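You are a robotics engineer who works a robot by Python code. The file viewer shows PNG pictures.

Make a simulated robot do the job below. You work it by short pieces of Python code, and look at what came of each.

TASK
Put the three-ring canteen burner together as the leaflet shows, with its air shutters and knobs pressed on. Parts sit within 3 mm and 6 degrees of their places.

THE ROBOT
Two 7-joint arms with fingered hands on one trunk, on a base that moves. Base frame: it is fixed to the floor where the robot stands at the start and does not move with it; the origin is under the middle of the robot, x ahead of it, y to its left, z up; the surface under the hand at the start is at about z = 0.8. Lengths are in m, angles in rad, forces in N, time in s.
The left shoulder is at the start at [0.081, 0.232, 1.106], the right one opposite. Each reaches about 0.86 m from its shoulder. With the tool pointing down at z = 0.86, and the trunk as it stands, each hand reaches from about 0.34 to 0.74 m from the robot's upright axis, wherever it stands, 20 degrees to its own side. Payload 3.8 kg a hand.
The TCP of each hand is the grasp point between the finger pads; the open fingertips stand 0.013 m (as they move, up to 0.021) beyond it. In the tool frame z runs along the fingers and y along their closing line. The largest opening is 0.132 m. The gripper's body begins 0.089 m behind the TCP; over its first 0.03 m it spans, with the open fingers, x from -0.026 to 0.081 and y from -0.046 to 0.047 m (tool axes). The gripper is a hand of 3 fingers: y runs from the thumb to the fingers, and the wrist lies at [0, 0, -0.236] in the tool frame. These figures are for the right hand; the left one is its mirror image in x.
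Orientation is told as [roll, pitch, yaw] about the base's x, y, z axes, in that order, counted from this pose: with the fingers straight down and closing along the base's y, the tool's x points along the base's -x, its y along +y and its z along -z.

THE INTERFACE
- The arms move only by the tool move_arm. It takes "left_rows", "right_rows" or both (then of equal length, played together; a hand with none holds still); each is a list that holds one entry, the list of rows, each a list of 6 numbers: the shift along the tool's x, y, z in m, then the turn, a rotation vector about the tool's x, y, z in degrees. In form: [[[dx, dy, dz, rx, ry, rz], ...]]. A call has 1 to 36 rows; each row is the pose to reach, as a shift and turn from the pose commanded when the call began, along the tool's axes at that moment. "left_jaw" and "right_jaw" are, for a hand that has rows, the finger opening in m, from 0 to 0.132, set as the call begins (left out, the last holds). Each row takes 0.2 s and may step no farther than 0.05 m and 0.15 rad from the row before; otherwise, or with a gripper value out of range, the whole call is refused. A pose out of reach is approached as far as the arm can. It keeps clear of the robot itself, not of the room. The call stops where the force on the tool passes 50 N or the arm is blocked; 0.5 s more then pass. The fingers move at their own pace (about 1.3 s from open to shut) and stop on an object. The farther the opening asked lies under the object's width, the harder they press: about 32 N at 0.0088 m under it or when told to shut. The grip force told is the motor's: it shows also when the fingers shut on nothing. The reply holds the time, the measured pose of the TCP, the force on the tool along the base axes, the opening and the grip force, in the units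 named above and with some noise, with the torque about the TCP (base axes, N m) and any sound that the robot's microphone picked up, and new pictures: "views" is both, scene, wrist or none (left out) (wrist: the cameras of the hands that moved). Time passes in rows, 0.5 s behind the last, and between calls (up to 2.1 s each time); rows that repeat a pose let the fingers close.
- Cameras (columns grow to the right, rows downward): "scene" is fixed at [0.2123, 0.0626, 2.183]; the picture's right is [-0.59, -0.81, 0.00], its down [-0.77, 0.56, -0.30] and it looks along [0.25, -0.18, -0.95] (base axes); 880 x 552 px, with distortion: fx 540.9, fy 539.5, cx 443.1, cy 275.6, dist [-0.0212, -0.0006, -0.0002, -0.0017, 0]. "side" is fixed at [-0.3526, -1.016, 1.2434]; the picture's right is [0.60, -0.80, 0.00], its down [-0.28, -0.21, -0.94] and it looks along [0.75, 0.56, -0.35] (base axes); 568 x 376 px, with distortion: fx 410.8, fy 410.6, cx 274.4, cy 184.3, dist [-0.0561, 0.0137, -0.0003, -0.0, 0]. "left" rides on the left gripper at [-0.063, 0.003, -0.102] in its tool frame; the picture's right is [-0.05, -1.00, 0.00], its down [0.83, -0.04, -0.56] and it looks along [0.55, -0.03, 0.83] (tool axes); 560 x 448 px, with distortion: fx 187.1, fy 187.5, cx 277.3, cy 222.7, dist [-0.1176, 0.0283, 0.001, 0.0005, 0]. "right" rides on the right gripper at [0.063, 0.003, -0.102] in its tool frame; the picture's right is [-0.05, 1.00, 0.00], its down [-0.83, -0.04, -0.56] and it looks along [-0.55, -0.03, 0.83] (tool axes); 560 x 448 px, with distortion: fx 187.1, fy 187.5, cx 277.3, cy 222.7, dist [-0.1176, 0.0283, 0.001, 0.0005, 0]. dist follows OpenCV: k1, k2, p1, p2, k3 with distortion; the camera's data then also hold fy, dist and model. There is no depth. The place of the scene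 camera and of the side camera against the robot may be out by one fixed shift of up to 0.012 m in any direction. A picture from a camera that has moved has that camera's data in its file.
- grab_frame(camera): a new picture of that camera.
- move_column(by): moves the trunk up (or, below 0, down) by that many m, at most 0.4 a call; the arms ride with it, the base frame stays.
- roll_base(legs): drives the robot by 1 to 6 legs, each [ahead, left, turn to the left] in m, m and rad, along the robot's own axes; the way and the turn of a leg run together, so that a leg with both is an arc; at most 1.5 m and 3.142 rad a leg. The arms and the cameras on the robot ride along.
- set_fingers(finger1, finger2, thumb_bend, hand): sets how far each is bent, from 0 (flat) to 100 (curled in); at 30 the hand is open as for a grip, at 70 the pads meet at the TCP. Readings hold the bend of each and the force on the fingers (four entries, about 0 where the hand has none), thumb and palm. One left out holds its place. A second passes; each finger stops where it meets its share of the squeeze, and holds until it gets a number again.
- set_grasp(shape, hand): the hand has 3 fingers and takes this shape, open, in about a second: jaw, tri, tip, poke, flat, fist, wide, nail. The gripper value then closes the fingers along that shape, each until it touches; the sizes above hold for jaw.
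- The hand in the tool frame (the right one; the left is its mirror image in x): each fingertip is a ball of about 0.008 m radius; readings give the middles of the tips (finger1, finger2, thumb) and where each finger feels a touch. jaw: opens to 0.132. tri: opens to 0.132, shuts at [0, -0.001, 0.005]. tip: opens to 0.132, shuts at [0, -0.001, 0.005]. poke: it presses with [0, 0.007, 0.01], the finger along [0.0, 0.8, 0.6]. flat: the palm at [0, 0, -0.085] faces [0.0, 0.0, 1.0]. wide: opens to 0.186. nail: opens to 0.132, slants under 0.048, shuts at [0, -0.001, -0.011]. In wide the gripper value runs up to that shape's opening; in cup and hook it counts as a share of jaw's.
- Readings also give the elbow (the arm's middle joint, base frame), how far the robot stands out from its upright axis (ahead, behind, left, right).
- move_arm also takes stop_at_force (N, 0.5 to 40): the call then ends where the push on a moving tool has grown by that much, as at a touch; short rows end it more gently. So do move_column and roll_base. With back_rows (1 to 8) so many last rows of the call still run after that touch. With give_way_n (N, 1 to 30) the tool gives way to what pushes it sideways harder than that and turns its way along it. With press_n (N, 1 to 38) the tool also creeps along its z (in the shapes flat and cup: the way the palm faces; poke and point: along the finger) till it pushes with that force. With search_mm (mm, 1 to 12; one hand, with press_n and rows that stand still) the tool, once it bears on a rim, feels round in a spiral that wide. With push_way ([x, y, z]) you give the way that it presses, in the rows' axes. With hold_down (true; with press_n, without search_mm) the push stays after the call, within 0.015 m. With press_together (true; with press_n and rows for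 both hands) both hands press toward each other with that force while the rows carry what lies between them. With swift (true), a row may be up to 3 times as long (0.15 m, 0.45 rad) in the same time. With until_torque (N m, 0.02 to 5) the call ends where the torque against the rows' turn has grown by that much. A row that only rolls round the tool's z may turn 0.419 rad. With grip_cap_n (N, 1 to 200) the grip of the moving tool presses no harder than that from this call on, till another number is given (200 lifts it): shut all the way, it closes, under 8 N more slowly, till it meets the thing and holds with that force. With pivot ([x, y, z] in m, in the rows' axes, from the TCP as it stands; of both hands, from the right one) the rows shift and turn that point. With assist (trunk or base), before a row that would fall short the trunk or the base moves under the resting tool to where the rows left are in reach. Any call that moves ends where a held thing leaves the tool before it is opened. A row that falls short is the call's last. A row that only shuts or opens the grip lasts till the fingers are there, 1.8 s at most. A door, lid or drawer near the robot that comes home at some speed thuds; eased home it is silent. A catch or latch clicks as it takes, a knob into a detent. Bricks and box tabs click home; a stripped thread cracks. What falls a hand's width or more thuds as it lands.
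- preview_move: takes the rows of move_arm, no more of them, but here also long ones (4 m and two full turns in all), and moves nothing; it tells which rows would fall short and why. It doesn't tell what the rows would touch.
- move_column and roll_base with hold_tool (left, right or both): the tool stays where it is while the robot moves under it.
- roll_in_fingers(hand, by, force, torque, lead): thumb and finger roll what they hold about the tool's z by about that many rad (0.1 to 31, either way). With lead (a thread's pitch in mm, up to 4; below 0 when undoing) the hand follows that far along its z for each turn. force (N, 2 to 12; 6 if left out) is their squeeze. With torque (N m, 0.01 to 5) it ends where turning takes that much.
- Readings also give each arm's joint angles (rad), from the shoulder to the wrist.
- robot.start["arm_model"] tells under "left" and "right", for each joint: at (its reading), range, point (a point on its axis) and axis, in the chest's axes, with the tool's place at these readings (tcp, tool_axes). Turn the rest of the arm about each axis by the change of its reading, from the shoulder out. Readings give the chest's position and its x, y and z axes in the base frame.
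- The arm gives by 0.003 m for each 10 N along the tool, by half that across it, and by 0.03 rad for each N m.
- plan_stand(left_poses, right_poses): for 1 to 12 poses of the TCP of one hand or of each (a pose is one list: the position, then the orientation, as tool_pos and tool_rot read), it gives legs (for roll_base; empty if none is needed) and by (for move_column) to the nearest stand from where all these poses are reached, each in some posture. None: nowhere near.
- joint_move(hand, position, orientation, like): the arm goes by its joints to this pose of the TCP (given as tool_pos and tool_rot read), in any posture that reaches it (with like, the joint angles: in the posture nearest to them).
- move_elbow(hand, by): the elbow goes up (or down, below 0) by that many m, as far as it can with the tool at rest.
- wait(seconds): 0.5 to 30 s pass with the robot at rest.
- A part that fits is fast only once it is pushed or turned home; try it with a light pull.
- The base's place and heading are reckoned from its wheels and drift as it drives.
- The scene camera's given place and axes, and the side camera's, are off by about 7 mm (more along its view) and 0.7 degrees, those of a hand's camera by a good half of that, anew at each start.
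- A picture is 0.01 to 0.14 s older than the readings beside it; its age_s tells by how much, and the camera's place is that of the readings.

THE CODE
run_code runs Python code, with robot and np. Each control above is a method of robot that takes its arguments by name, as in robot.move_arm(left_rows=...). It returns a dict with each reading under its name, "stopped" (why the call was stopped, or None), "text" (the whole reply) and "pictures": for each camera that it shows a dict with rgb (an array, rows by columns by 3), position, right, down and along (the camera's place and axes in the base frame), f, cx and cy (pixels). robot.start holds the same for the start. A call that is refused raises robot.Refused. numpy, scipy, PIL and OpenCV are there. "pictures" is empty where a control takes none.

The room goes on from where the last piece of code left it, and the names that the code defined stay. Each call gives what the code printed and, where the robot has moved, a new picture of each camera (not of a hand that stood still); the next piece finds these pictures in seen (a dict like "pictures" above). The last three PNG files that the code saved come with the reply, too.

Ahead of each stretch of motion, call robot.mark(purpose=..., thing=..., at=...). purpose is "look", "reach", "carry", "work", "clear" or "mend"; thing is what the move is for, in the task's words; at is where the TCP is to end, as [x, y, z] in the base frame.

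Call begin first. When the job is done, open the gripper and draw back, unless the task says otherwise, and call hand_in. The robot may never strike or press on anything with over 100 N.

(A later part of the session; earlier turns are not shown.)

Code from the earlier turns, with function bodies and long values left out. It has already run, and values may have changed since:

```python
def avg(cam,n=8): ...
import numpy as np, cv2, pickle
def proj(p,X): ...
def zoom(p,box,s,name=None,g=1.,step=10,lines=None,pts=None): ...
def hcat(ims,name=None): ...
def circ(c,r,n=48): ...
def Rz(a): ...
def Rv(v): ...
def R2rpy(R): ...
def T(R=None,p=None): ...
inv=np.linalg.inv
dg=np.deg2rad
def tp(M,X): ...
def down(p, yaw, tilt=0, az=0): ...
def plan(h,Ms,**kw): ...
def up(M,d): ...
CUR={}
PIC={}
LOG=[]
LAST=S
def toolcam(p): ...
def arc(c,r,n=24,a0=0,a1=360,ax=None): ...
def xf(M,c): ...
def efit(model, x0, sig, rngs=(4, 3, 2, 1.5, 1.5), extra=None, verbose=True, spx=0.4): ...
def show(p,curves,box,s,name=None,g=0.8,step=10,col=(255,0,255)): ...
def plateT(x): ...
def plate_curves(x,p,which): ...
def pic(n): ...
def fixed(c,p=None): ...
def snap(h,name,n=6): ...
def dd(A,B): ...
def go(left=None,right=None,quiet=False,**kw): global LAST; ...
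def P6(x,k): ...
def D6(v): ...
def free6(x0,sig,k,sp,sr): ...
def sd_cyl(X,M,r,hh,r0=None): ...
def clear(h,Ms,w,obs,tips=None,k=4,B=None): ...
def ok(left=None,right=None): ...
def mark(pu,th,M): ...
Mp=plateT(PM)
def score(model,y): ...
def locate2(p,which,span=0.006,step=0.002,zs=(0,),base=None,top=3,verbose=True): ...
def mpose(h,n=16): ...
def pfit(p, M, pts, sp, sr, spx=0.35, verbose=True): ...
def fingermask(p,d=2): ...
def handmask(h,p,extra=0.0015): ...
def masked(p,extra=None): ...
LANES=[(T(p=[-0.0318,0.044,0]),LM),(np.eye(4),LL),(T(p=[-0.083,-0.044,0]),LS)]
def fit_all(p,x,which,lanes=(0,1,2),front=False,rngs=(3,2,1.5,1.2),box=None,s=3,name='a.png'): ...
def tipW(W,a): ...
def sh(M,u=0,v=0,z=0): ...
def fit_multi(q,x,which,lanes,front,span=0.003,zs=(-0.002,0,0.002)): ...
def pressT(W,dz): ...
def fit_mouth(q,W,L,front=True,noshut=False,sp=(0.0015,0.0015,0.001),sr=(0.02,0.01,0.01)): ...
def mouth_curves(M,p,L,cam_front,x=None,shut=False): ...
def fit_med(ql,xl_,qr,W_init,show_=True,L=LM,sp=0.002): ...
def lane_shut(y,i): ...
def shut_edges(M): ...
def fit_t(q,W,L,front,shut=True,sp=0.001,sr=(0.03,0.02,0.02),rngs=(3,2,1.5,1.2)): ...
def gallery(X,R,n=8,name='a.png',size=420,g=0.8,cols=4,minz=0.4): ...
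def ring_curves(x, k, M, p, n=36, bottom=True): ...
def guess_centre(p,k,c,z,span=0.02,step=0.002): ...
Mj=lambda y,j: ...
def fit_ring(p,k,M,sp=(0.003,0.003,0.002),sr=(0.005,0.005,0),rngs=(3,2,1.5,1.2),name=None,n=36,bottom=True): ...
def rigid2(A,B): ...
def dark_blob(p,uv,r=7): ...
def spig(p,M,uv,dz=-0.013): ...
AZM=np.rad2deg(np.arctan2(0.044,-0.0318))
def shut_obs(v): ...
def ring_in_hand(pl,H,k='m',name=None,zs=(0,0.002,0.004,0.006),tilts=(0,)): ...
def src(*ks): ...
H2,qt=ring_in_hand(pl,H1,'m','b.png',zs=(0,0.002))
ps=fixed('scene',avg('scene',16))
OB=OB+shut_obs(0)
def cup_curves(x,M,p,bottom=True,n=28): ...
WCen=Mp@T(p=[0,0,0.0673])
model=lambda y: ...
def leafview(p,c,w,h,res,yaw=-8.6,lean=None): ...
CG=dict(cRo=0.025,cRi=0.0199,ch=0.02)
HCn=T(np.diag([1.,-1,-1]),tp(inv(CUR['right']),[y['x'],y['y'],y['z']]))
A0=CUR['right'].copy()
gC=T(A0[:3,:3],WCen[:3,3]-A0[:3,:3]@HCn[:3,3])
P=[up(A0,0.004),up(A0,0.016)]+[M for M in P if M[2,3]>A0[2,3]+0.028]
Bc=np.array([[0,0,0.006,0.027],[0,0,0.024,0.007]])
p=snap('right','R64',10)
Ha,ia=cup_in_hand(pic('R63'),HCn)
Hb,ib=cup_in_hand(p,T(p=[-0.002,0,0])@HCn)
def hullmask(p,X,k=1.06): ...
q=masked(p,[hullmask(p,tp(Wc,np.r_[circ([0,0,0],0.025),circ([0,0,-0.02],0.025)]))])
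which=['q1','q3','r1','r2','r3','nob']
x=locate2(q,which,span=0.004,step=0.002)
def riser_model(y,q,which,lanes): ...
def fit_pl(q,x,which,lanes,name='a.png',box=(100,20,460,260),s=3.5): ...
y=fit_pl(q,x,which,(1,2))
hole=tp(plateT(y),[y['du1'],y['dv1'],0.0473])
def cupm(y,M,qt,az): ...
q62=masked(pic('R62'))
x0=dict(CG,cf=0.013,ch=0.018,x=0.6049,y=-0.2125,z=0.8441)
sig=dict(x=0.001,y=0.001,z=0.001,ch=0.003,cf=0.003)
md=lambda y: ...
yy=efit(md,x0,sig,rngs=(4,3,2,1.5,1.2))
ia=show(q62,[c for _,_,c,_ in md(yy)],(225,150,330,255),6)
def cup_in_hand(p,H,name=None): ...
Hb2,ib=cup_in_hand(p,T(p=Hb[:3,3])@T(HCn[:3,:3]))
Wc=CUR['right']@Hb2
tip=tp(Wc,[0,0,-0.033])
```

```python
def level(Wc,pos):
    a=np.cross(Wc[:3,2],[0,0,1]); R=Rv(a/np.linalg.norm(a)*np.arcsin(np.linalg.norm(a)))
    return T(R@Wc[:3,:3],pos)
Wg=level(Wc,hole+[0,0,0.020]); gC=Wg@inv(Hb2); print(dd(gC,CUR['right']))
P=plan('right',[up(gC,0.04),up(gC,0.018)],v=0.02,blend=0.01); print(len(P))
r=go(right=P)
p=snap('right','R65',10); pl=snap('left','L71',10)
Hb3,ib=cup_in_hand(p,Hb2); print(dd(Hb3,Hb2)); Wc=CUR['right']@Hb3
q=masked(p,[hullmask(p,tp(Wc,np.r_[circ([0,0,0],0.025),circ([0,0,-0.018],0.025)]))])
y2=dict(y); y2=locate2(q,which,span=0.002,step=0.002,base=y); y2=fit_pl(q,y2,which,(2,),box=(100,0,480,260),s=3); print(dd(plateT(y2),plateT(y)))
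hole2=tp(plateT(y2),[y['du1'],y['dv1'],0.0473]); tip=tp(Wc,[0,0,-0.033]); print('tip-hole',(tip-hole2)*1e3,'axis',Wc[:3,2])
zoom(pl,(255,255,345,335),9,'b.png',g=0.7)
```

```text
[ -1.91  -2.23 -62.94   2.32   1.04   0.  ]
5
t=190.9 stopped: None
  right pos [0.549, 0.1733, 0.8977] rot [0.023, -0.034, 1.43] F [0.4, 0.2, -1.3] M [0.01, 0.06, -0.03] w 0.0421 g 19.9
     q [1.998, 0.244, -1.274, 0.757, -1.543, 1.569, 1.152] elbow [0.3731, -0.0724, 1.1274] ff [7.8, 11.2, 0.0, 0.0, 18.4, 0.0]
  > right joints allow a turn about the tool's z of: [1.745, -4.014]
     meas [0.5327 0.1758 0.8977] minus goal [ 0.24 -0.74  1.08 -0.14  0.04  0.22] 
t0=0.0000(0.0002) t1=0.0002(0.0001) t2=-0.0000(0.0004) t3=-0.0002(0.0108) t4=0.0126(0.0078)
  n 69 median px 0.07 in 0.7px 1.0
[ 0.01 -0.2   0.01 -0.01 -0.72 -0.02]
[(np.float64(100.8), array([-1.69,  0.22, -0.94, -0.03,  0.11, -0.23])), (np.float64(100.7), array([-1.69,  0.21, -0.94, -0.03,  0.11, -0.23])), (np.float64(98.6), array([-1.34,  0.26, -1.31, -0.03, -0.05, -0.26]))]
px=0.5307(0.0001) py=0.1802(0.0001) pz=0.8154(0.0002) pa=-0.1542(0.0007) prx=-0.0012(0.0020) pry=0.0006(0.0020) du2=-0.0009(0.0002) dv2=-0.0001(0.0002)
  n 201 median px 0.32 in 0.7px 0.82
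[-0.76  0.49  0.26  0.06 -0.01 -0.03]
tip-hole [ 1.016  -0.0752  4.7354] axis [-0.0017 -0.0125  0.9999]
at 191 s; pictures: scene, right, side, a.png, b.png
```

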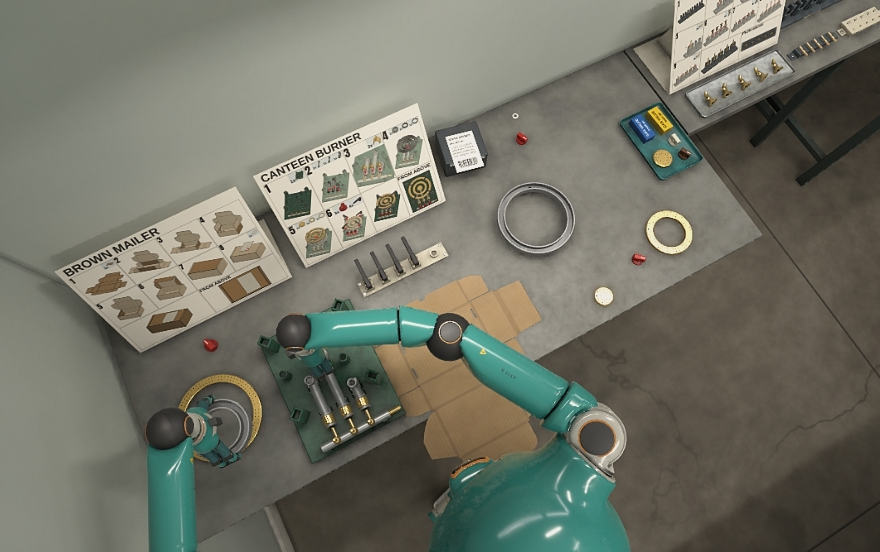

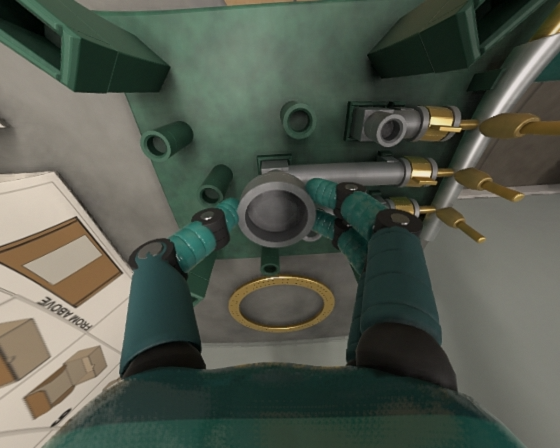

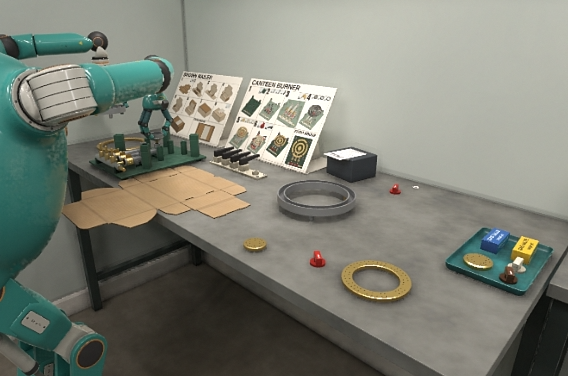

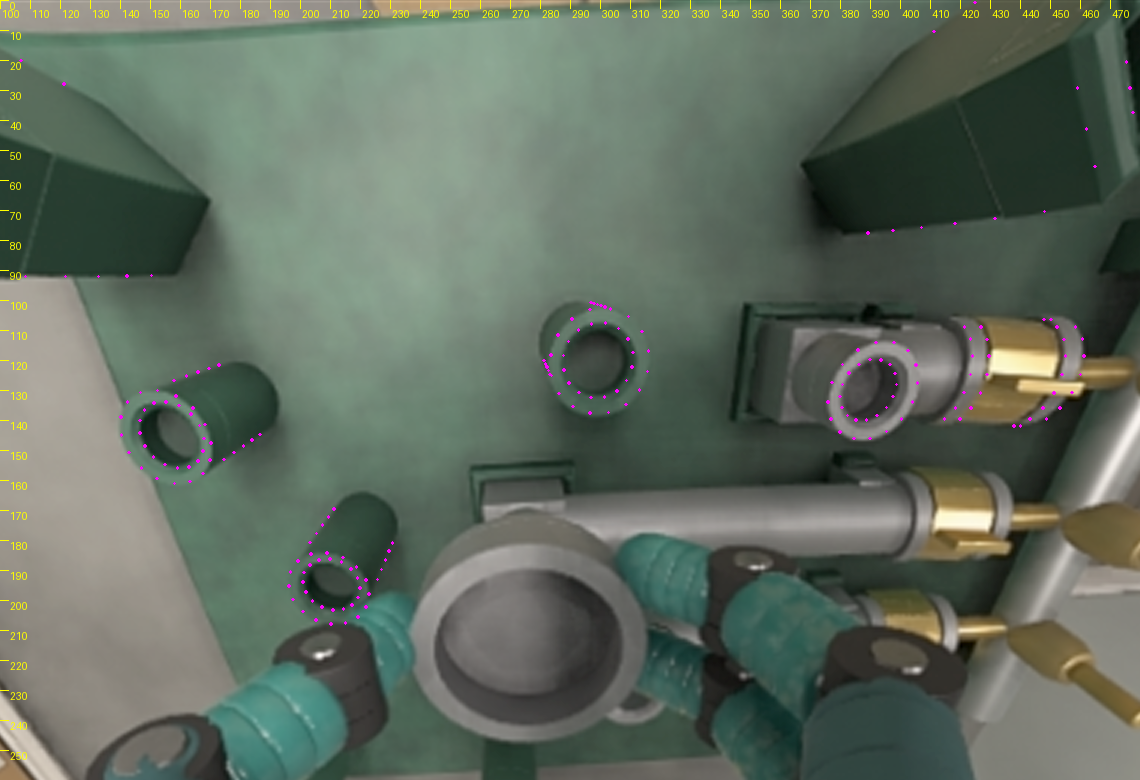

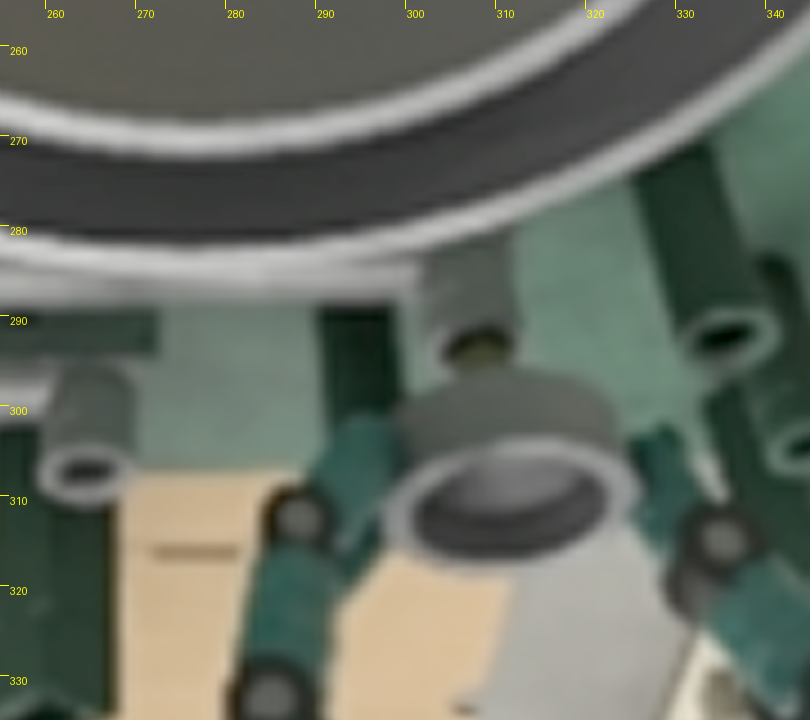

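```python
A0=CUR['right'].copy()
P=[T(p=[-0.0007,0,-d])@A0 for d in (0.004,0.008,0.012,0.015,0.018,0.020,0.022,0.0235)]
r=go(right=P,stop_at_force=4)
p=snap('right','R66',10); pl=snap('left','L72',10)
Hb4,ib=cup_in_hand(p,Hb3); print(dd(Hb4,Hb3)); Wc=CUR['right']@Hb4
q=masked(p,[hullmask(p,tp(Wc,np.r_[circ([0,0,0],0.025),circ([0,0,-0.018],0.025)]))])
y3=locate2(q,which,span=0.002,step=0.002,base=y2,zs=(-0.002,0,0.002)); print('cup in plate',dd(inv(plateT(y3))@Wc,np.eye(4))[:3],Wc[:3,2])
zoom(pl,(255,255,345,335),9,'b.png',g=0.7)
```

```text
t=192.4 stopped: stopped in row 5 (right hand): the force on the tool changed by as much as was asked; the commanded pose now lies on the row's line, as far along as the tool got
  right pos [0.5483, 0.1723, 0.8864] rot [0.023, -0.034, 1.43] F [-0.3, 0.1, 1.0] M [-0.02, -0.03, -0.01] w 0.0424 g 19.8
     q [1.983, 0.241, -1.281, 0.764, -1.55, 1.552, 1.155] elbow [0.3707, -0.0727, 1.1232] ff [8.6, 11.3, 0.0, 0.0, 19.2, 0.0]
  > right joints allow a turn about the tool's z of: [1.745, -4.014]
  > stopped in row 5 (right hand): the force on the tool changed by as much as was asked; the commanded pose now lies on the row's line, as far along as the tool got
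     meas [0.5324 0.1759 0.8865] minus goal [ 0.63 -0.65 13.31 -0.16  0.02  0.17] RESYNC
t0=0.0000(0.0002) t1=-0.0000(0.0001) t2=0.0004(0.0004) t3=-0.0022(0.0103) t4=-0.0044(0.0079)
  n 68 median px 0.07 in 0.7px 0.99
[ 0.02  0.05 -0.37 -0.13  0.25  0.01]
[(np.float64(82.5), array([-0.44, -1.05,  0.51, -0.04,  0.06, -0.12])), (np.float64(82.0), array([-0.28, -0.94,  0.04, -0.07,  0.04, -0.13])), (np.float64(81.7), array([-0.28, -0.94,  0.03, -0.06,  0.02, -0.12]))]
cup in plate [-0.39 -0.35 73.72] [ 0.0015 -0.0056  1.    ]
at 192 s; pictures: scene, right, side, b.png
```

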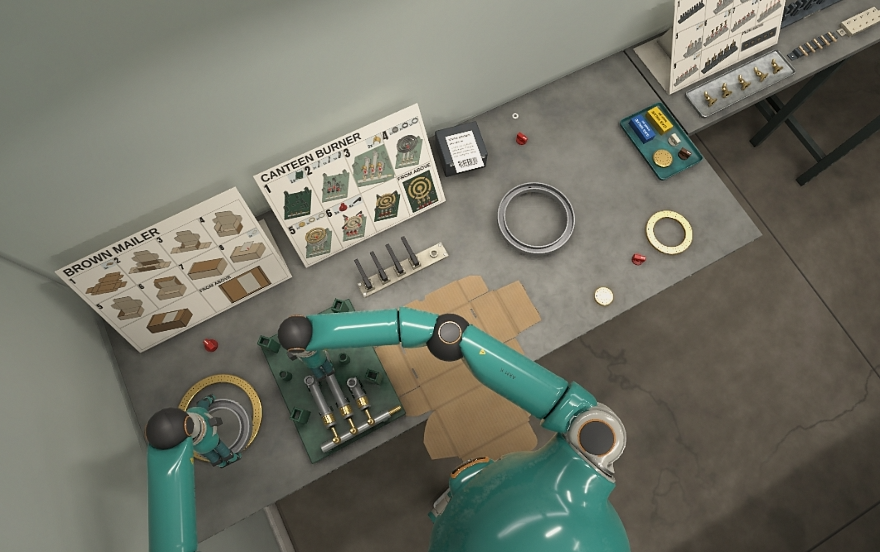

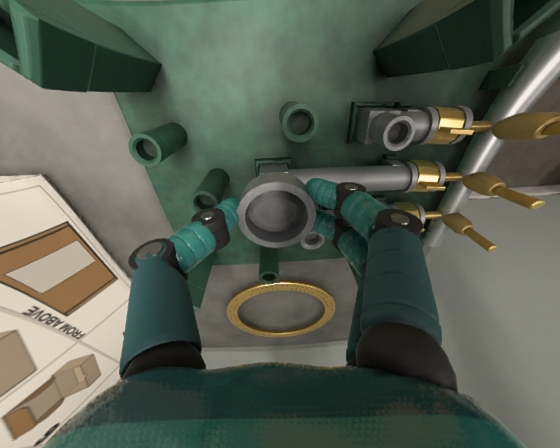

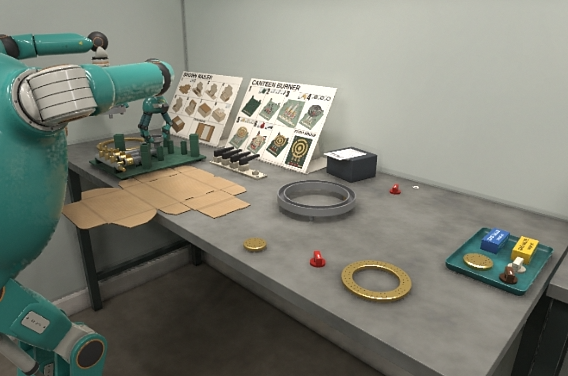

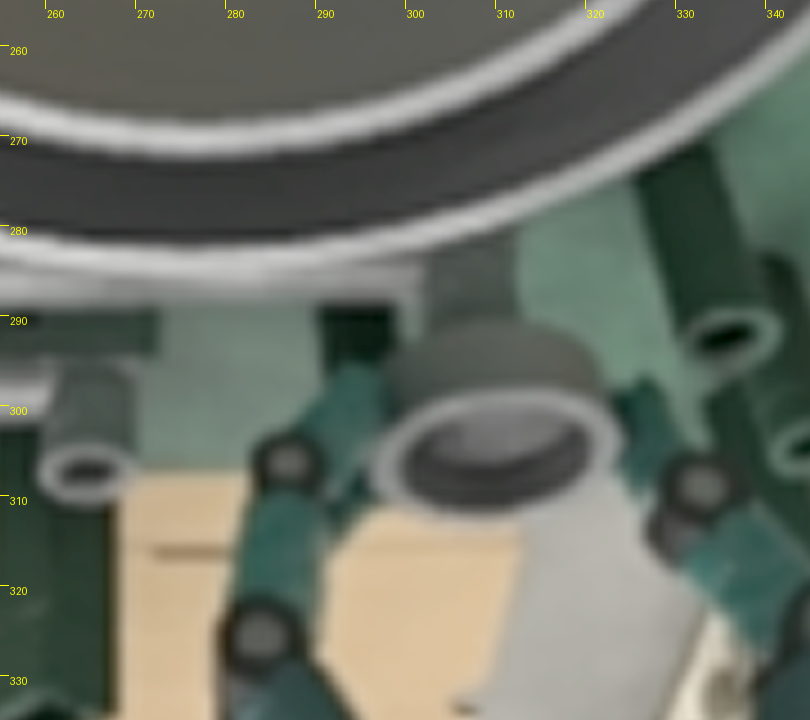

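```python
sd=fixed('side',avg('side',24))
a=zoom(pic('L70'),(295,300,345,350),11,g=0.7,step=5); b=zoom(pic('L71'),(285,275,335,325),11,g=0.7,step=5); c=zoom(pic('L72'),(285,275,335,325),11,g=0.7,step=5)
hcat([a,b,c],'a.png')
zoom(sd,(130,115,185,160),16,'b.png',g=0.7,step=5,lines=[tp(Wc,circ([0,0,0],0.025)),tp(Mp,circ([0,0,0.0473],0.011))])
```

```text
at 192 s; pictures: a.png, b.png
```

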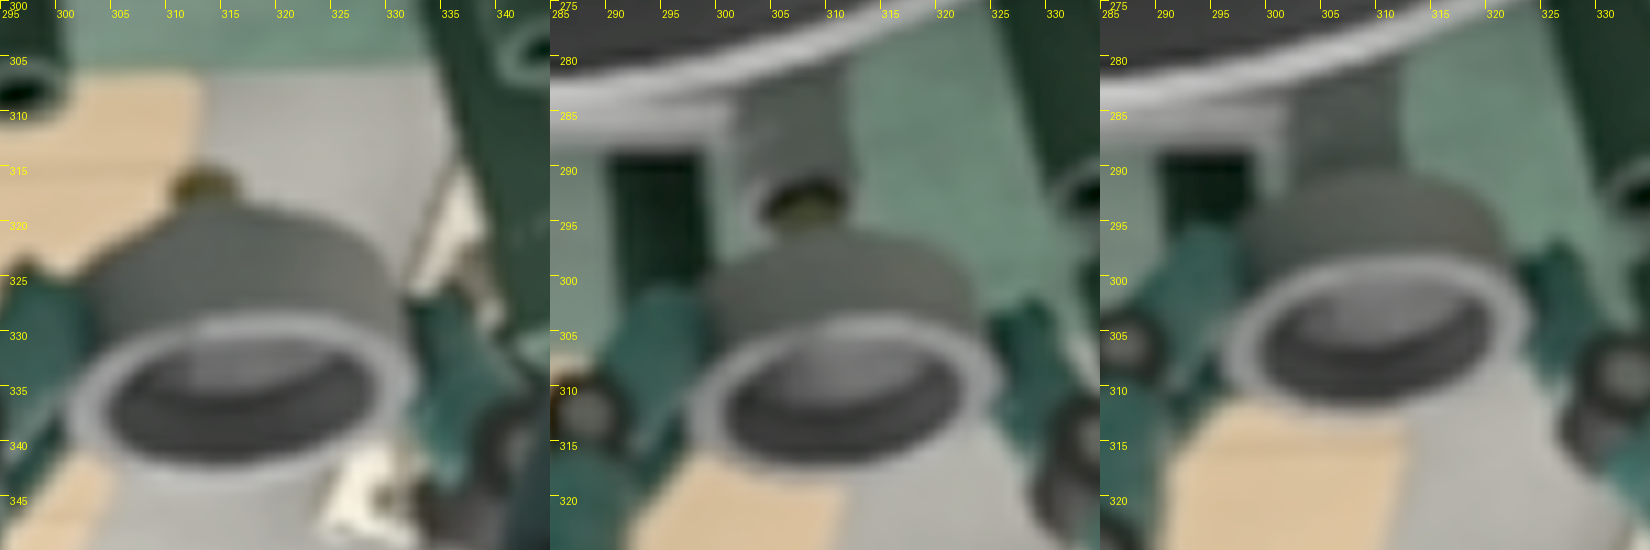

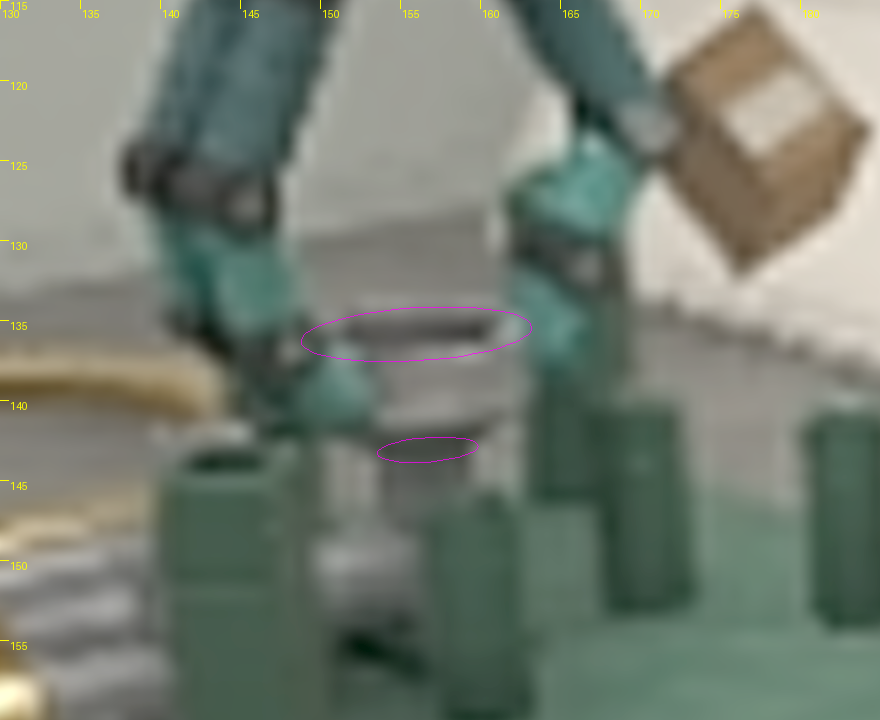

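```python
q=pic('L70'); W0=PIC['R64']['tool']@Hb2
d=q['position']-W0[:3,3]; az=np.rad2deg(np.arctan2(d[1],d[0])); W0=T(p=W0[:3,3])@T(level(W0,[0,0,0])[:3,:3]@np.eye(3)); 
Wv=PIC['R64']['tool']@Hb2; Wv=T(Wv[:3,:3]@level(Wv,[0,0,0])[:3,:3].T,Wv[:3,3])
def md(y,q=q):
    M=T(p=[y['x'],y['y'],y['z']])@Wv
    o=[(arc([0,0,0],0.025,24),0),(arc([0,0,0],0.0199,24),1),(arc([0,0,-y['ch']],0.025,12,az-60,az+60),0),(arc([0,0,-y['sl']],y['sr'],9,az-85,az+85),0)]
    return [('c',q,xf(M,c),pol) for c,pol in o]
best=[]
for dx in (-0.003,0,0.003):
  for dy in (-0.006,-0.003,0,0.003,0.006):
    x0=dict(x=dx,y=dy,z=0,ch=0.018,sl=0.034,sr=0.006); sig=dict(x=0.003,y=0.003,z=0.003,ch=0.003,sl=0.004,sr=0.001)
    yy=efit(md,x0,sig,rngs=(3,2,1.5,1.2),verbose=False); best.append((score(md,yy),yy))
best.sort(key=lambda t:-t[0]); yy=best[0][1]; print(best[0][0],{k:round(v*1e3,1) for k,v in yy.items()})
show(q,[c for _,_,c,_ in md(yy)],(295,305,345,350),14,'a.png',g=0.7)
print([ (e[-1]['time_s'],e[-1]['right_wrist_force']) for e in LOG[-3:]])
```

```text
52.2689547094896 {'x': np.float64(-1.1), 'y': np.float64(-3.4), 'z': np.float64(-1.0), 'ch': np.float64(15.9), 'sl': np.float64(33.9), 'sr': np.float64(5.6)}
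[(189.5, [-0.6, 0.1, -1.0]), (190.9, [0.4, 0.2, -1.3]), (192.4, [-0.3, 0.1, 1.0])]
at 192 s; pictures: a.png
```

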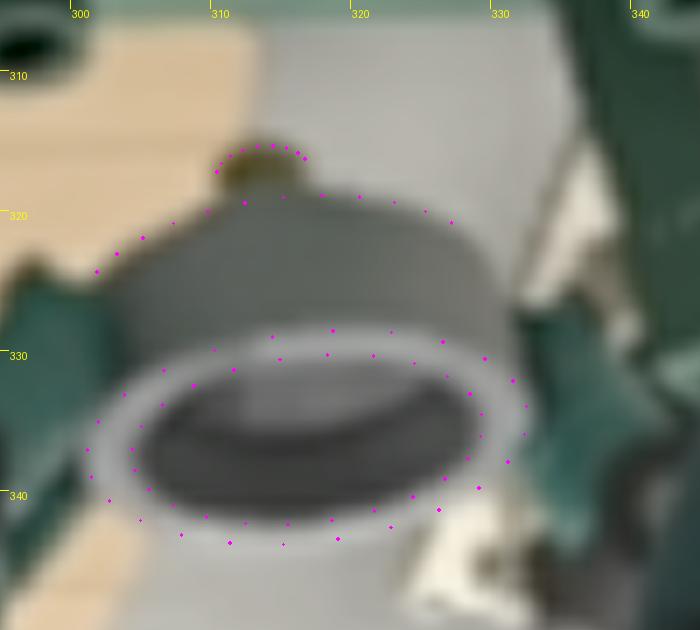

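```python
A0=CUR['right'].copy()
mark('work','centre burner body',up(A0,-0.007))
P=[T(p=[0,0,-d])@A0 for d in (0.002,0.004,0.006,0.008,0.010,0.012)]
r=go(right=P,stop_at_force=11)
p=snap('right','R67',10); pl=snap('left','L73',10)
Hb5,ib=cup_in_hand(p,Hb4); print(dd(Hb5,Hb4)); Wc=CUR['right']@Hb5
q=masked(p,[hullmask(p,tp(Wc,np.r_[circ([0,0,0],0.025),circ([0,0,-0.018],0.025)]))])
y3=locate2(q,which,span=0.002,step=0.002,base=y2,zs=(-0.002,0,0.002)); print('cup in plate',dd(inv(plateT(y3))@Wc,np.eye(4))[:3],Wc[:3,2])
sd=fixed('side',avg('side',24))
hcat([zoom(pl,(285,275,335,325),11,g=0.7,step=5),zoom(sd,(135,125,180,160),16,g=0.7,step=5)],'a.png')
```

```text
t=194.0 stopped: stopped in row 5 (right hand): the force on the tool changed by as much as was asked; the commanded pose now lies on the row's line, as far along as the tool got
  right pos [0.5486, 0.1719, 0.8862] rot [0.021, -0.038, 1.43] F [-0.4, -0.2, 1.7] M [0.02, -0.02, 0.04] w 0.0422 g 19.5
     q [1.981, 0.248, -1.281, 0.775, -1.552, 1.546, 1.161] elbow [0.3754, -0.0754, 1.1244] ff [9.0, 11.7, 0.0, 0.0, 19.8, 0.0]
  > right joints allow a turn about the tool's z of: [1.745, -4.014]
  > stopped in row 5 (right hand): the force on the tool changed by as much as was asked; the commanded pose now lies on the row's line, as far along as the tool got
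     meas [0.5325 0.176  0.8864] minus goal [ 0.11  0.06 11.99  0.17 -0.18  0.03] RESYNC
t0=-0.0001(0.0002) t1=0.0002(0.0001) t2=0.0002(0.0004) t3=-0.0018(0.0110) t4=-0.0037(0.0079)
  n 66 median px 0.07 in 0.7px 0.98
[-0.06 -0.2  -0.21 -0.1   0.21  0.01]
[(np.float64(83.2), array([-0.51, -0.42,  0.29, -0.07,  0.07, -0.08])), (np.float64(82.6), array([-0.83, -0.47,  0.54, -0.06,  0.17, -0.04])), (np.float64(82.2), array([-0.4 , -0.47,  0.14, -0.09, -0.  , -0.04]))]
cup in plate [ 0.05 -0.89 74.14] [ 0.0007 -0.0053  1.    ]
at 194 s; pictures: scene, side, a.png
```

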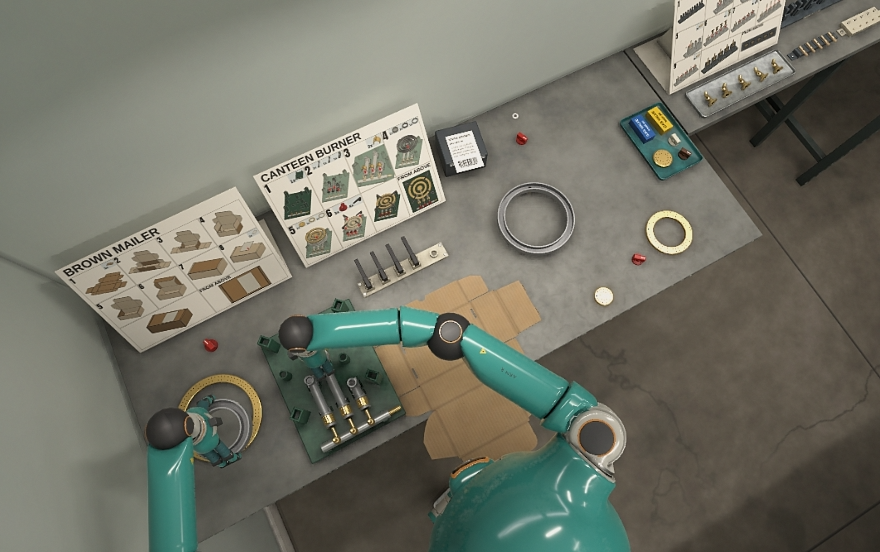

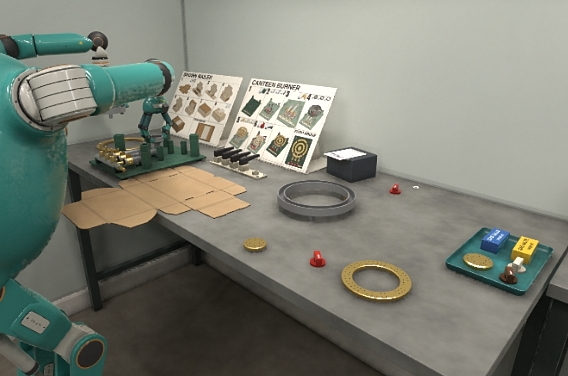

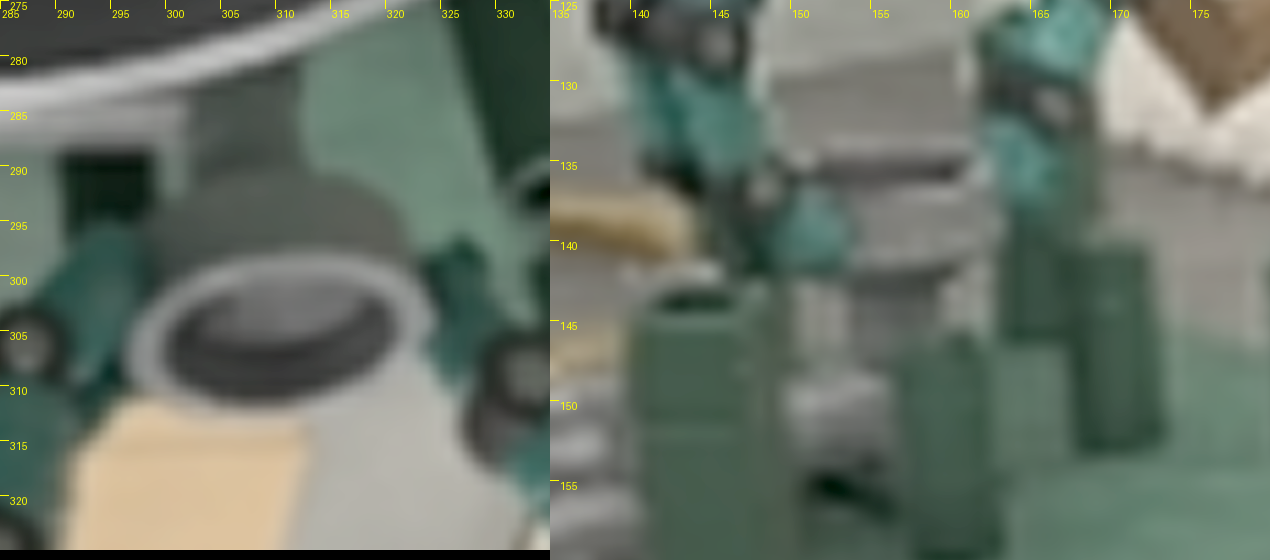

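```python
q=masked(pic('R54')); x=locate2(q,['q4','r1','nob'],span=0.002,step=0.002,verbose=False); Mx=plateT(x)
ims=[]
for (u,v),b in (((-0.0318,0.044),(320,-5,385,50)),((0,0),(410,0,480,70)),((-0.083,-0.044),(340,165,380,210)),((-0.0184,-0.0515),(415,110,460,155))):
    ims.append(zoom(q,b,420/(b[3]-b[1]),g=0.9,step=10,lines=[tp(Mx,circ([u,v,z],0.007)) for z in (0.045,0.039,0.033)]))
hcat(ims,'a.png')
q=masked(pic('R64')); Mx=plateT(y); ims=[]
for (u,v) in ((0,0),(-0.083,-0.044),(-0.0184,-0.0515),(0.084,-0.0431)):
    c=proj(q,tp(Mx,[u,v,0.045])); b=(c[0]-17,c[1]-17,c[0]+17,c[1]+17)
    ims.append(zoom(q,b,12,g=0.8,step=10,lines=[tp(Mx,circ([u,v,z],0.007)) for z in (0.045,0.039,0.033)]))
hcat(ims,'b.png')
pr=pic('R64'); sdd=zoom(ps,(420,235,450,265),10)
sc=fixed('scene',avg('scene',16)); hcat([zoom(sc,(420,238,452,268),14),zoom(sd,(240,158,272,182),17)],'c.png')
```

```text
at 194 s; pictures: a.png, b.png, c.png
```

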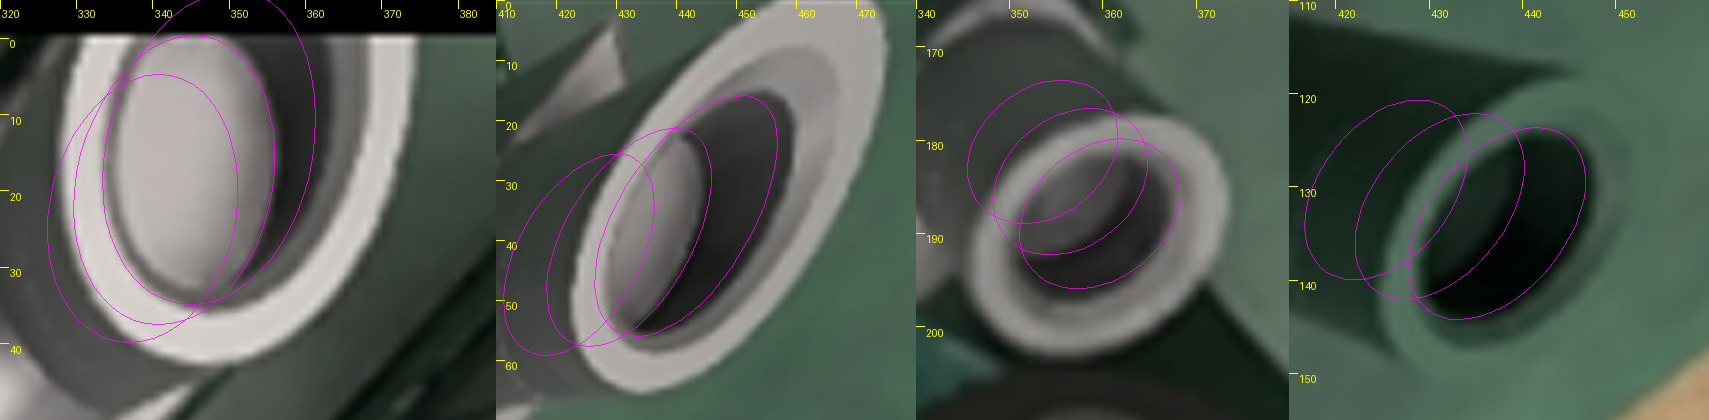

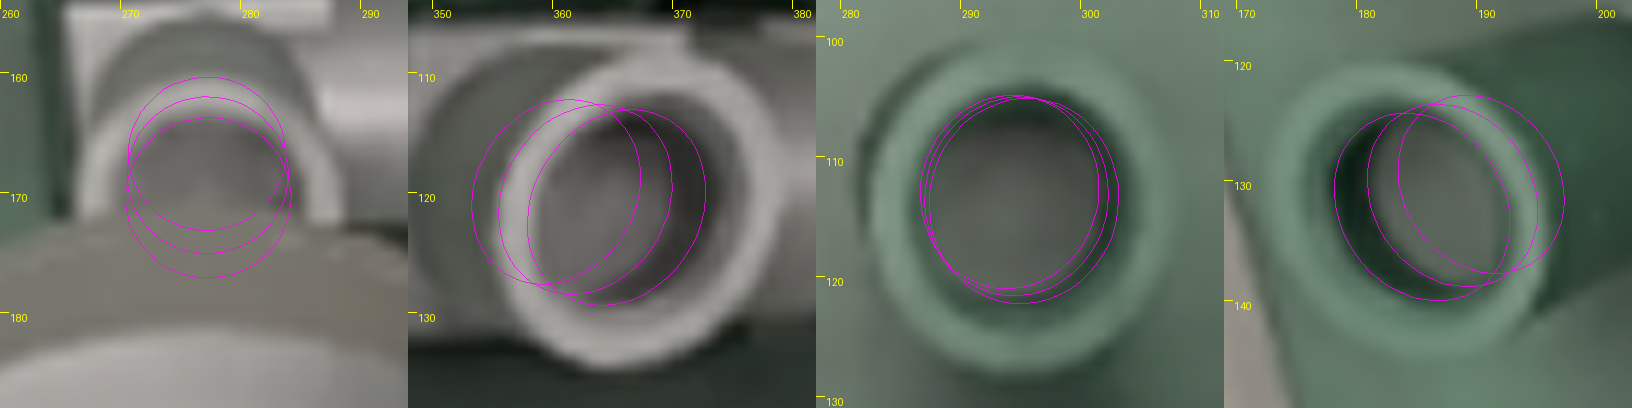

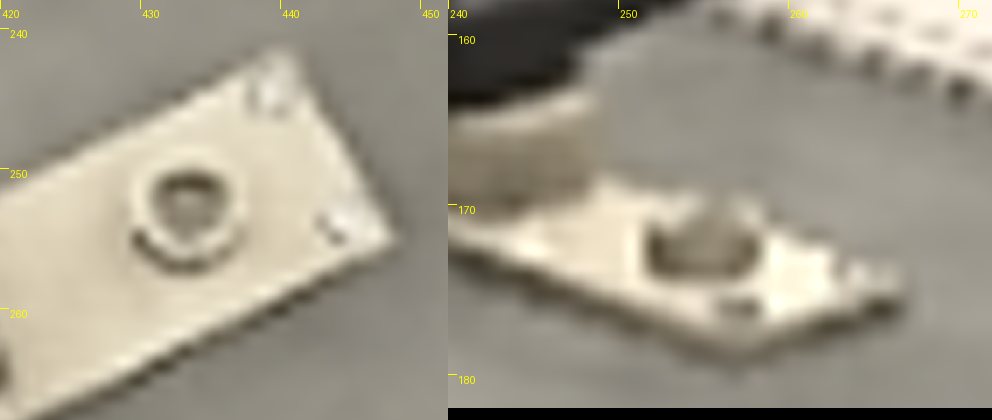

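```python
A0=CUR['right'].copy()
mark('clear','centre burner body',up(A0,0.06))
r=go(right=[A0],right_jaw=0.066,grip_cap_n=200)
p=snap('right','R68',10); pl=snap('left','L74',12)
Hb6,ib=cup_in_hand(p,Hb5,'b.png'); Wc=CUR['right']@Hb6; print('cup in plate',dd(inv(plateT(y3))@Wc,np.eye(4))[:3],Wc[:3,2])
H2,qt=ring_in_hand(pl,H2,'m',None,zs=(0,))
uv=dark_blob(qt,proj(qt,tp(H2,[0.0543,0,-0.014])),r=11); print(uv,[spig(qt,H2,uv,dz) for dz in (-0.012,-0.014,-0.016)])
rr_,aa=spig(qt,H2,uv,-0.014); H2=H2@T(Rz(dg(aa)))
WMid=Mp@T(Rz(dg(AZM)),[0,0,0.0725]); gM=WMid@inv(H2); print(AZM,dd(gM,CUR['left']),np.rad2deg(R2rpy(gM[:3,:3])))
print(clear('left',[gM,up(gM,0.03)],0.122,OB,tips=LAST['left_fingertips']))
show(qt,[tp(H2,circ([0.0543,0,-0.014],0.0045,16))],(200,125,260,185),8,'a.png')
```

```text
t=195.1 stopped: None
  right pos [0.5478, 0.1711, 0.8844] rot [0.024, -0.039, 1.431] F [-0.3, 0.3, -0.4] M [-0.01, 0.01, -0.01] w 0.0646 g 0.0
     q [1.977, 0.251, -1.283, 0.785, -1.552, 1.546, 1.164] elbow [0.3714, -0.0743, 1.1215] ff [0.0, 0.0, 0.0, 0.0, 0.1, 0.0]
  > right joints allow a turn about the tool's z of: [1.745, -4.014]
     meas [0.5319 0.1755 0.8842] minus goal [-0.66 -0.46 -2.2   0.06  0.1   0.01] 
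t0=-0.0008(0.0002) t1=0.0002(0.0001) t2=0.0014(0.0003) t3=0.0023(0.0096) t4=-0.0062(0.0074)
  n 84 median px 0.08 in 0.7px 0.98
cup in plate [ 0.25 -0.13 75.51] [-0.0006  0.0012  1.    ]
t0=0.0000(0.0001) t1=-0.0001(0.0001) t2=-0.0001(0.0002) t3=0.0009(0.0041) t4=0.0001(0.0040)
  n 137 median px 0.2 in 0.7px 0.97
[110]
[226.2517 152.4183] [(np.float64(0.05417420171987239), np.float64(0.37905260679535135)), (np.float64(0.05410935312393917), np.float64(1.0124886839675136)), (np.float64(0.05405113344514717), np.float64(1.6473670819064041))]
125.85666598809611 [  26.18 -243.16  -85.81    0.7    -1.24   -1.5 ] [-2.4231 -0.9359 77.2681]
[('r3', 14.7), ('shortris', 22.6), ('r2', 25.4), ('longtube', 25.9)]
at 195 s; pictures: scene, right, side, b.png, a.png
```

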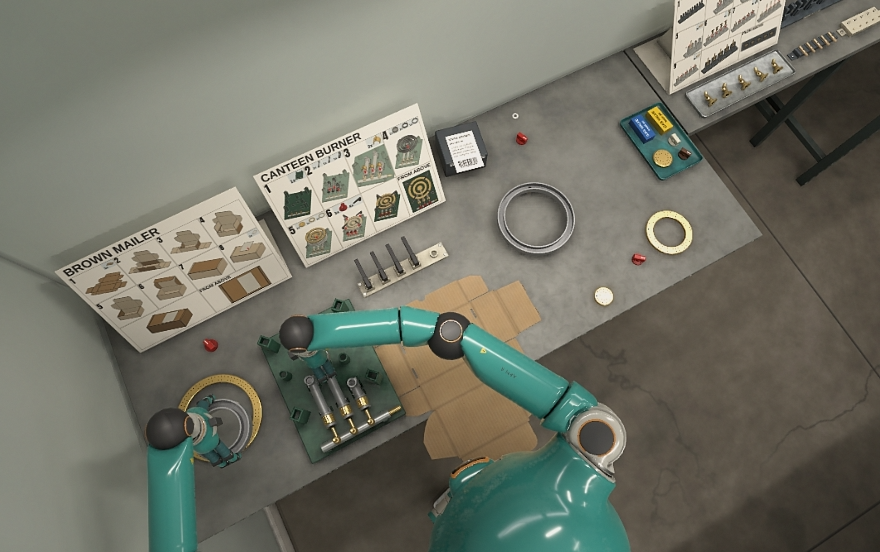

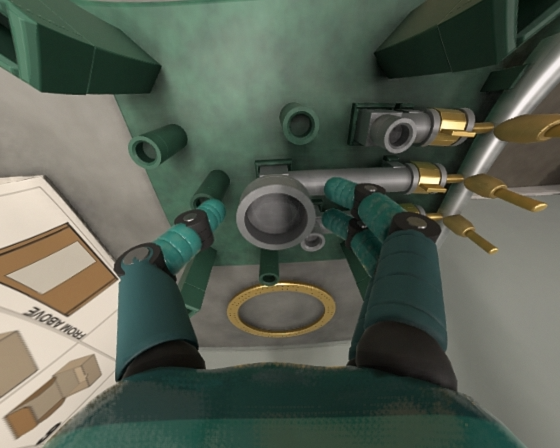

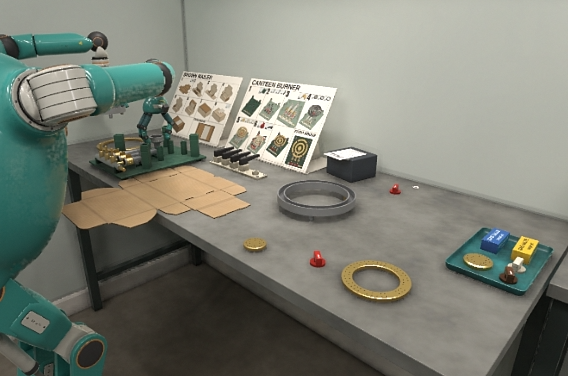

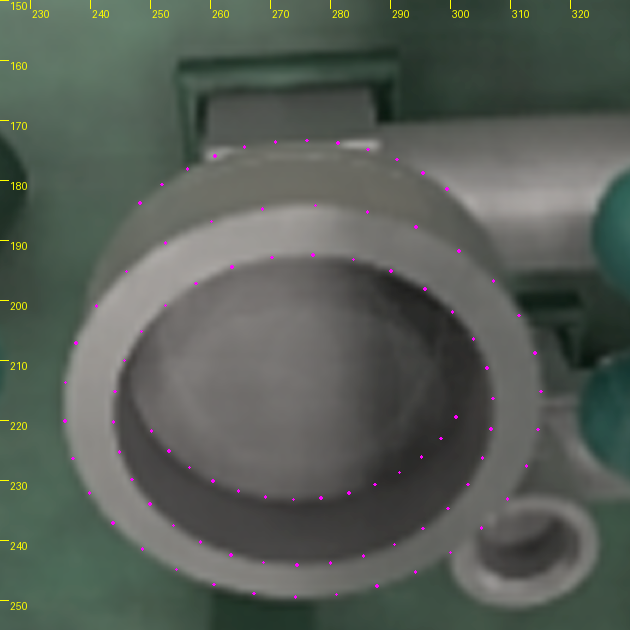

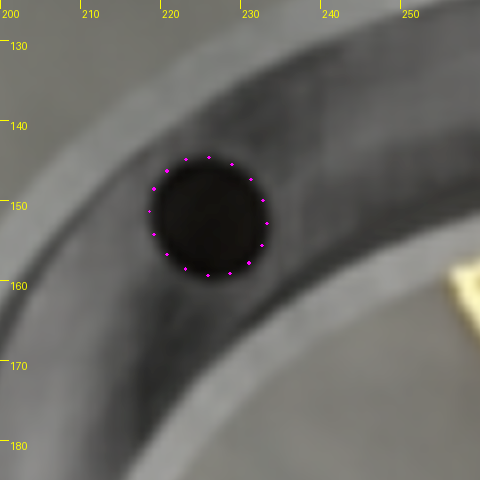

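```python
OB=OB+[('cup',sd_cyl,Mp@T(p=[0,0,0.066]),(0.025,0.009))]
d=tp(inv(H2),qt['position']); az=np.rad2deg(np.arctan2(d[1],d[0]))
md=lambda y:[('f',qt,xf(H2,c),0) for c in (arc([0,0,-y['d']],0.0607,10,az+50,az+95),arc([0,0,-y['d']],0.0607,10,az-95,az-50),arc([0,0,-y['d']],0.0473,10,az-30,az+30))]
yy=efit(md,dict(d=0.014),dict(d=0.003),rngs=(3,2,1.5)); show(qt,[c for _,_,c,_ in md(yy)],(180,110,380,290),4,'a.png')
A0=CUR['right'].copy(); RP=down([0.51,-0.04,0.915],81.4)
PR=plan('right',[up(A0,0.075),T(RP[:3,:3],[0.52,0.03,0.96]),RP],v=0.042,blend=0.025)
L0=CUR['left'].copy()
PL=plan('left',[T(gM[:3,:3],[gM[0,3],gM[1,3]+0.04,0.965]),up(gM,0.05),up(gM,0.035)],v=0.036,blend=0.03)
PL=[L0]*2+PL
print(len(PR),len(PL),[round(np.linalg.norm(a[:2,3]-b[:2,3]),2) for a,b in zip(PL,PR)])
Br=np.array([list(tp(H2,[0.054*np.cos(a),0.054*np.sin(a),z]))+[rr] for a in np.linspace(0,2*np.pi,36) for z,rr in ((-0.012,0.012),(-0.028,0.006))])
print(clear('right',PR,0.066,OB),clear('left',PL,0.122,OB,B=Br))
ok(PL+[PL[-1]]*(len(PR)-len(PL)),PR+[PR[-1]]*(len(PL)-len(PR)))
```

```text
d=0.0151(0.0004)
  n 27 median px 0.29 in 0.7px 0.93
10 12 [np.float64(0.25), np.float64(0.25), np.float64(0.24), np.float64(0.25), np.float64(0.26), np.float64(0.26), np.float64(0.26), np.float64(0.26), np.float64(0.25), np.float64(0.23)]
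[('cup', 8.2), ('r3', 18.8), ('medris', 30.9), ('longris', 33.4)] [('cup', 23.3), ('r1', 26.2), ('r3', 26.2), ('medris', 26.5)]
every row is in reach
at 195 s; pictures: scene, side, a.png
```

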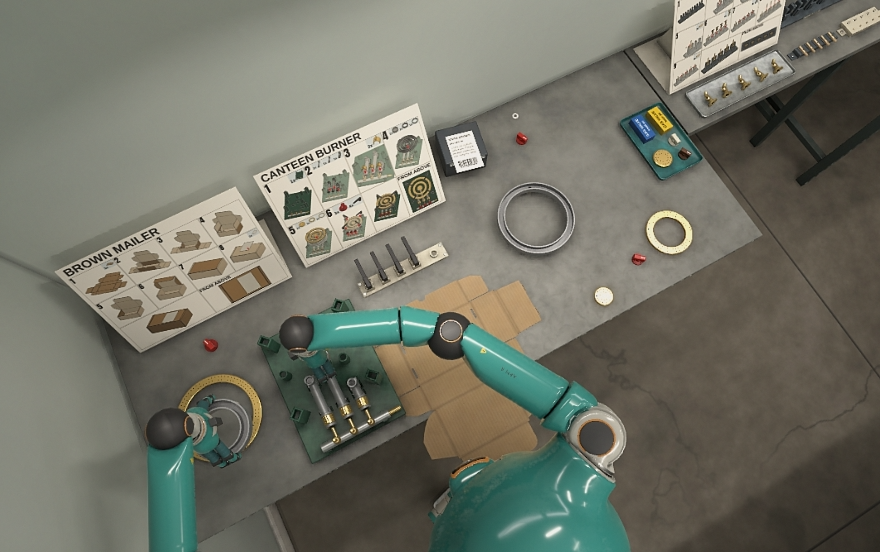

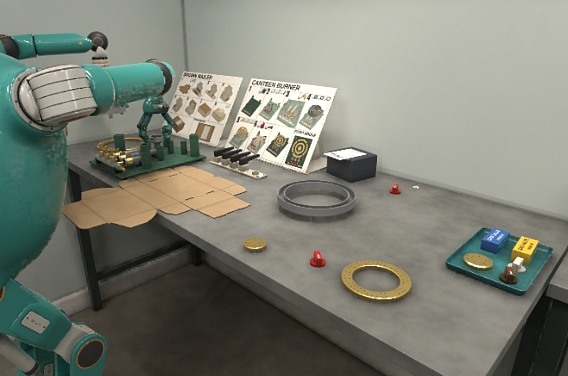

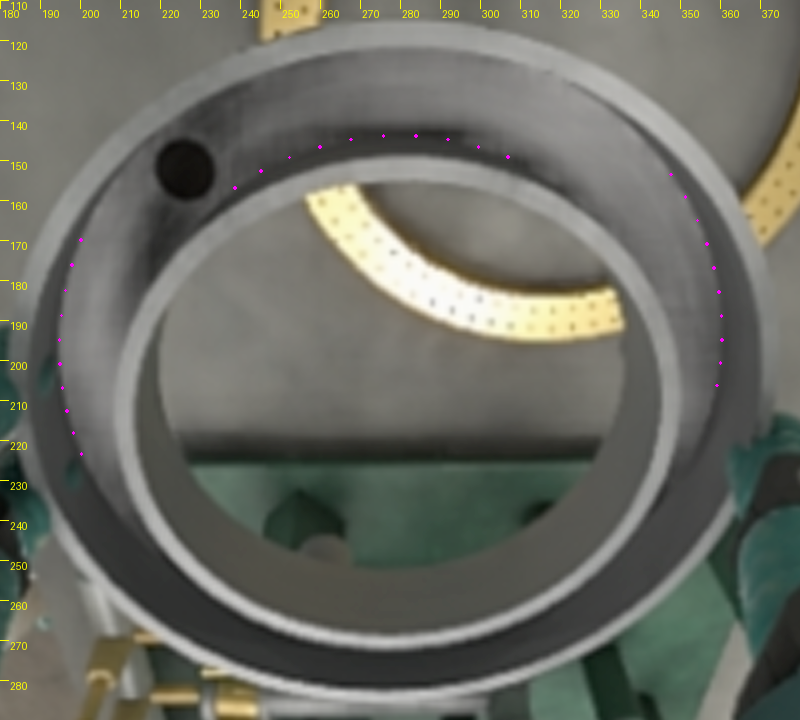

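```python
H2=H2@T(Rz(dg(0.3))); gM=WMid@inv(H2)
PL=[L0]*2+plan('left',[T(gM[:3,:3],[gM[0,3],gM[1,3]+0.04,0.96]),up(gM,0.045),up(gM,0.026)],v=0.036,blend=0.03)
print(clear('left',PL,0.122,OB,B=Br))
mark('carry','middle ring body',gM)
r=go(left=PL,right=PR)
pl=snap('left','L75',12); pr=snap('right','R69',12)
zoom(pl,(100,20,460,370),3,'a.png',g=0.8,step=20); zoom(pr,(190,200,370,350),6,'b.png',g=0.8,step=10)
```

```text
[('r1', 17.2), ('r3', 17.2), ('medris', 17.5), ('cup', 19.2)]
t=198.0 stopped: None
  left pos [0.5446, 0.1731, 0.9139] rot [-0.042, -0.01, 1.348] F [0.6, -0.5, -2.8] M [-0.03, -0.02, -0.01] w 0.1218 g 25.0
     q [1.983, 0.792, -1.422, 1.377, -1.456, 1.482, 0.71] elbow [0.3324, 0.3939, 1.1665] ff [13.2, 8.6, 0.0, 0.0, 20.6, 0.0]
  right pos [0.5277, -0.0441, 0.9138] rot [0.006, 0.0, 1.425] F [0.3, 0.4, 0.5] M [0.0, 0.0, 0.0] w 0.0645 g 0.0
     q [1.831, 0.929, -1.227, 1.552, -1.518, 1.609, 1.251] elbow [0.368, -0.2949, 1.1379] ff [0.0, 0.1, 0.0, 0.1, 0.0, 0.1]
  > left joints allow a turn about the tool's z of: [3.665, -2.269]
  > right joints allow a turn about the tool's z of: [1.745, -4.189]
     meas [0.5265 0.1764 0.9144] minus goal [-2.11 -0.76  1.48 -0.26  0.08 -0.14] 
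     meas [ 0.5101 -0.0402  0.9138] minus goal [ 0.12 -0.16 -1.18  0.02  0.35 -0.1 ]
at 198 s; pictures: scene, right, left, side, a.png, b.png
```

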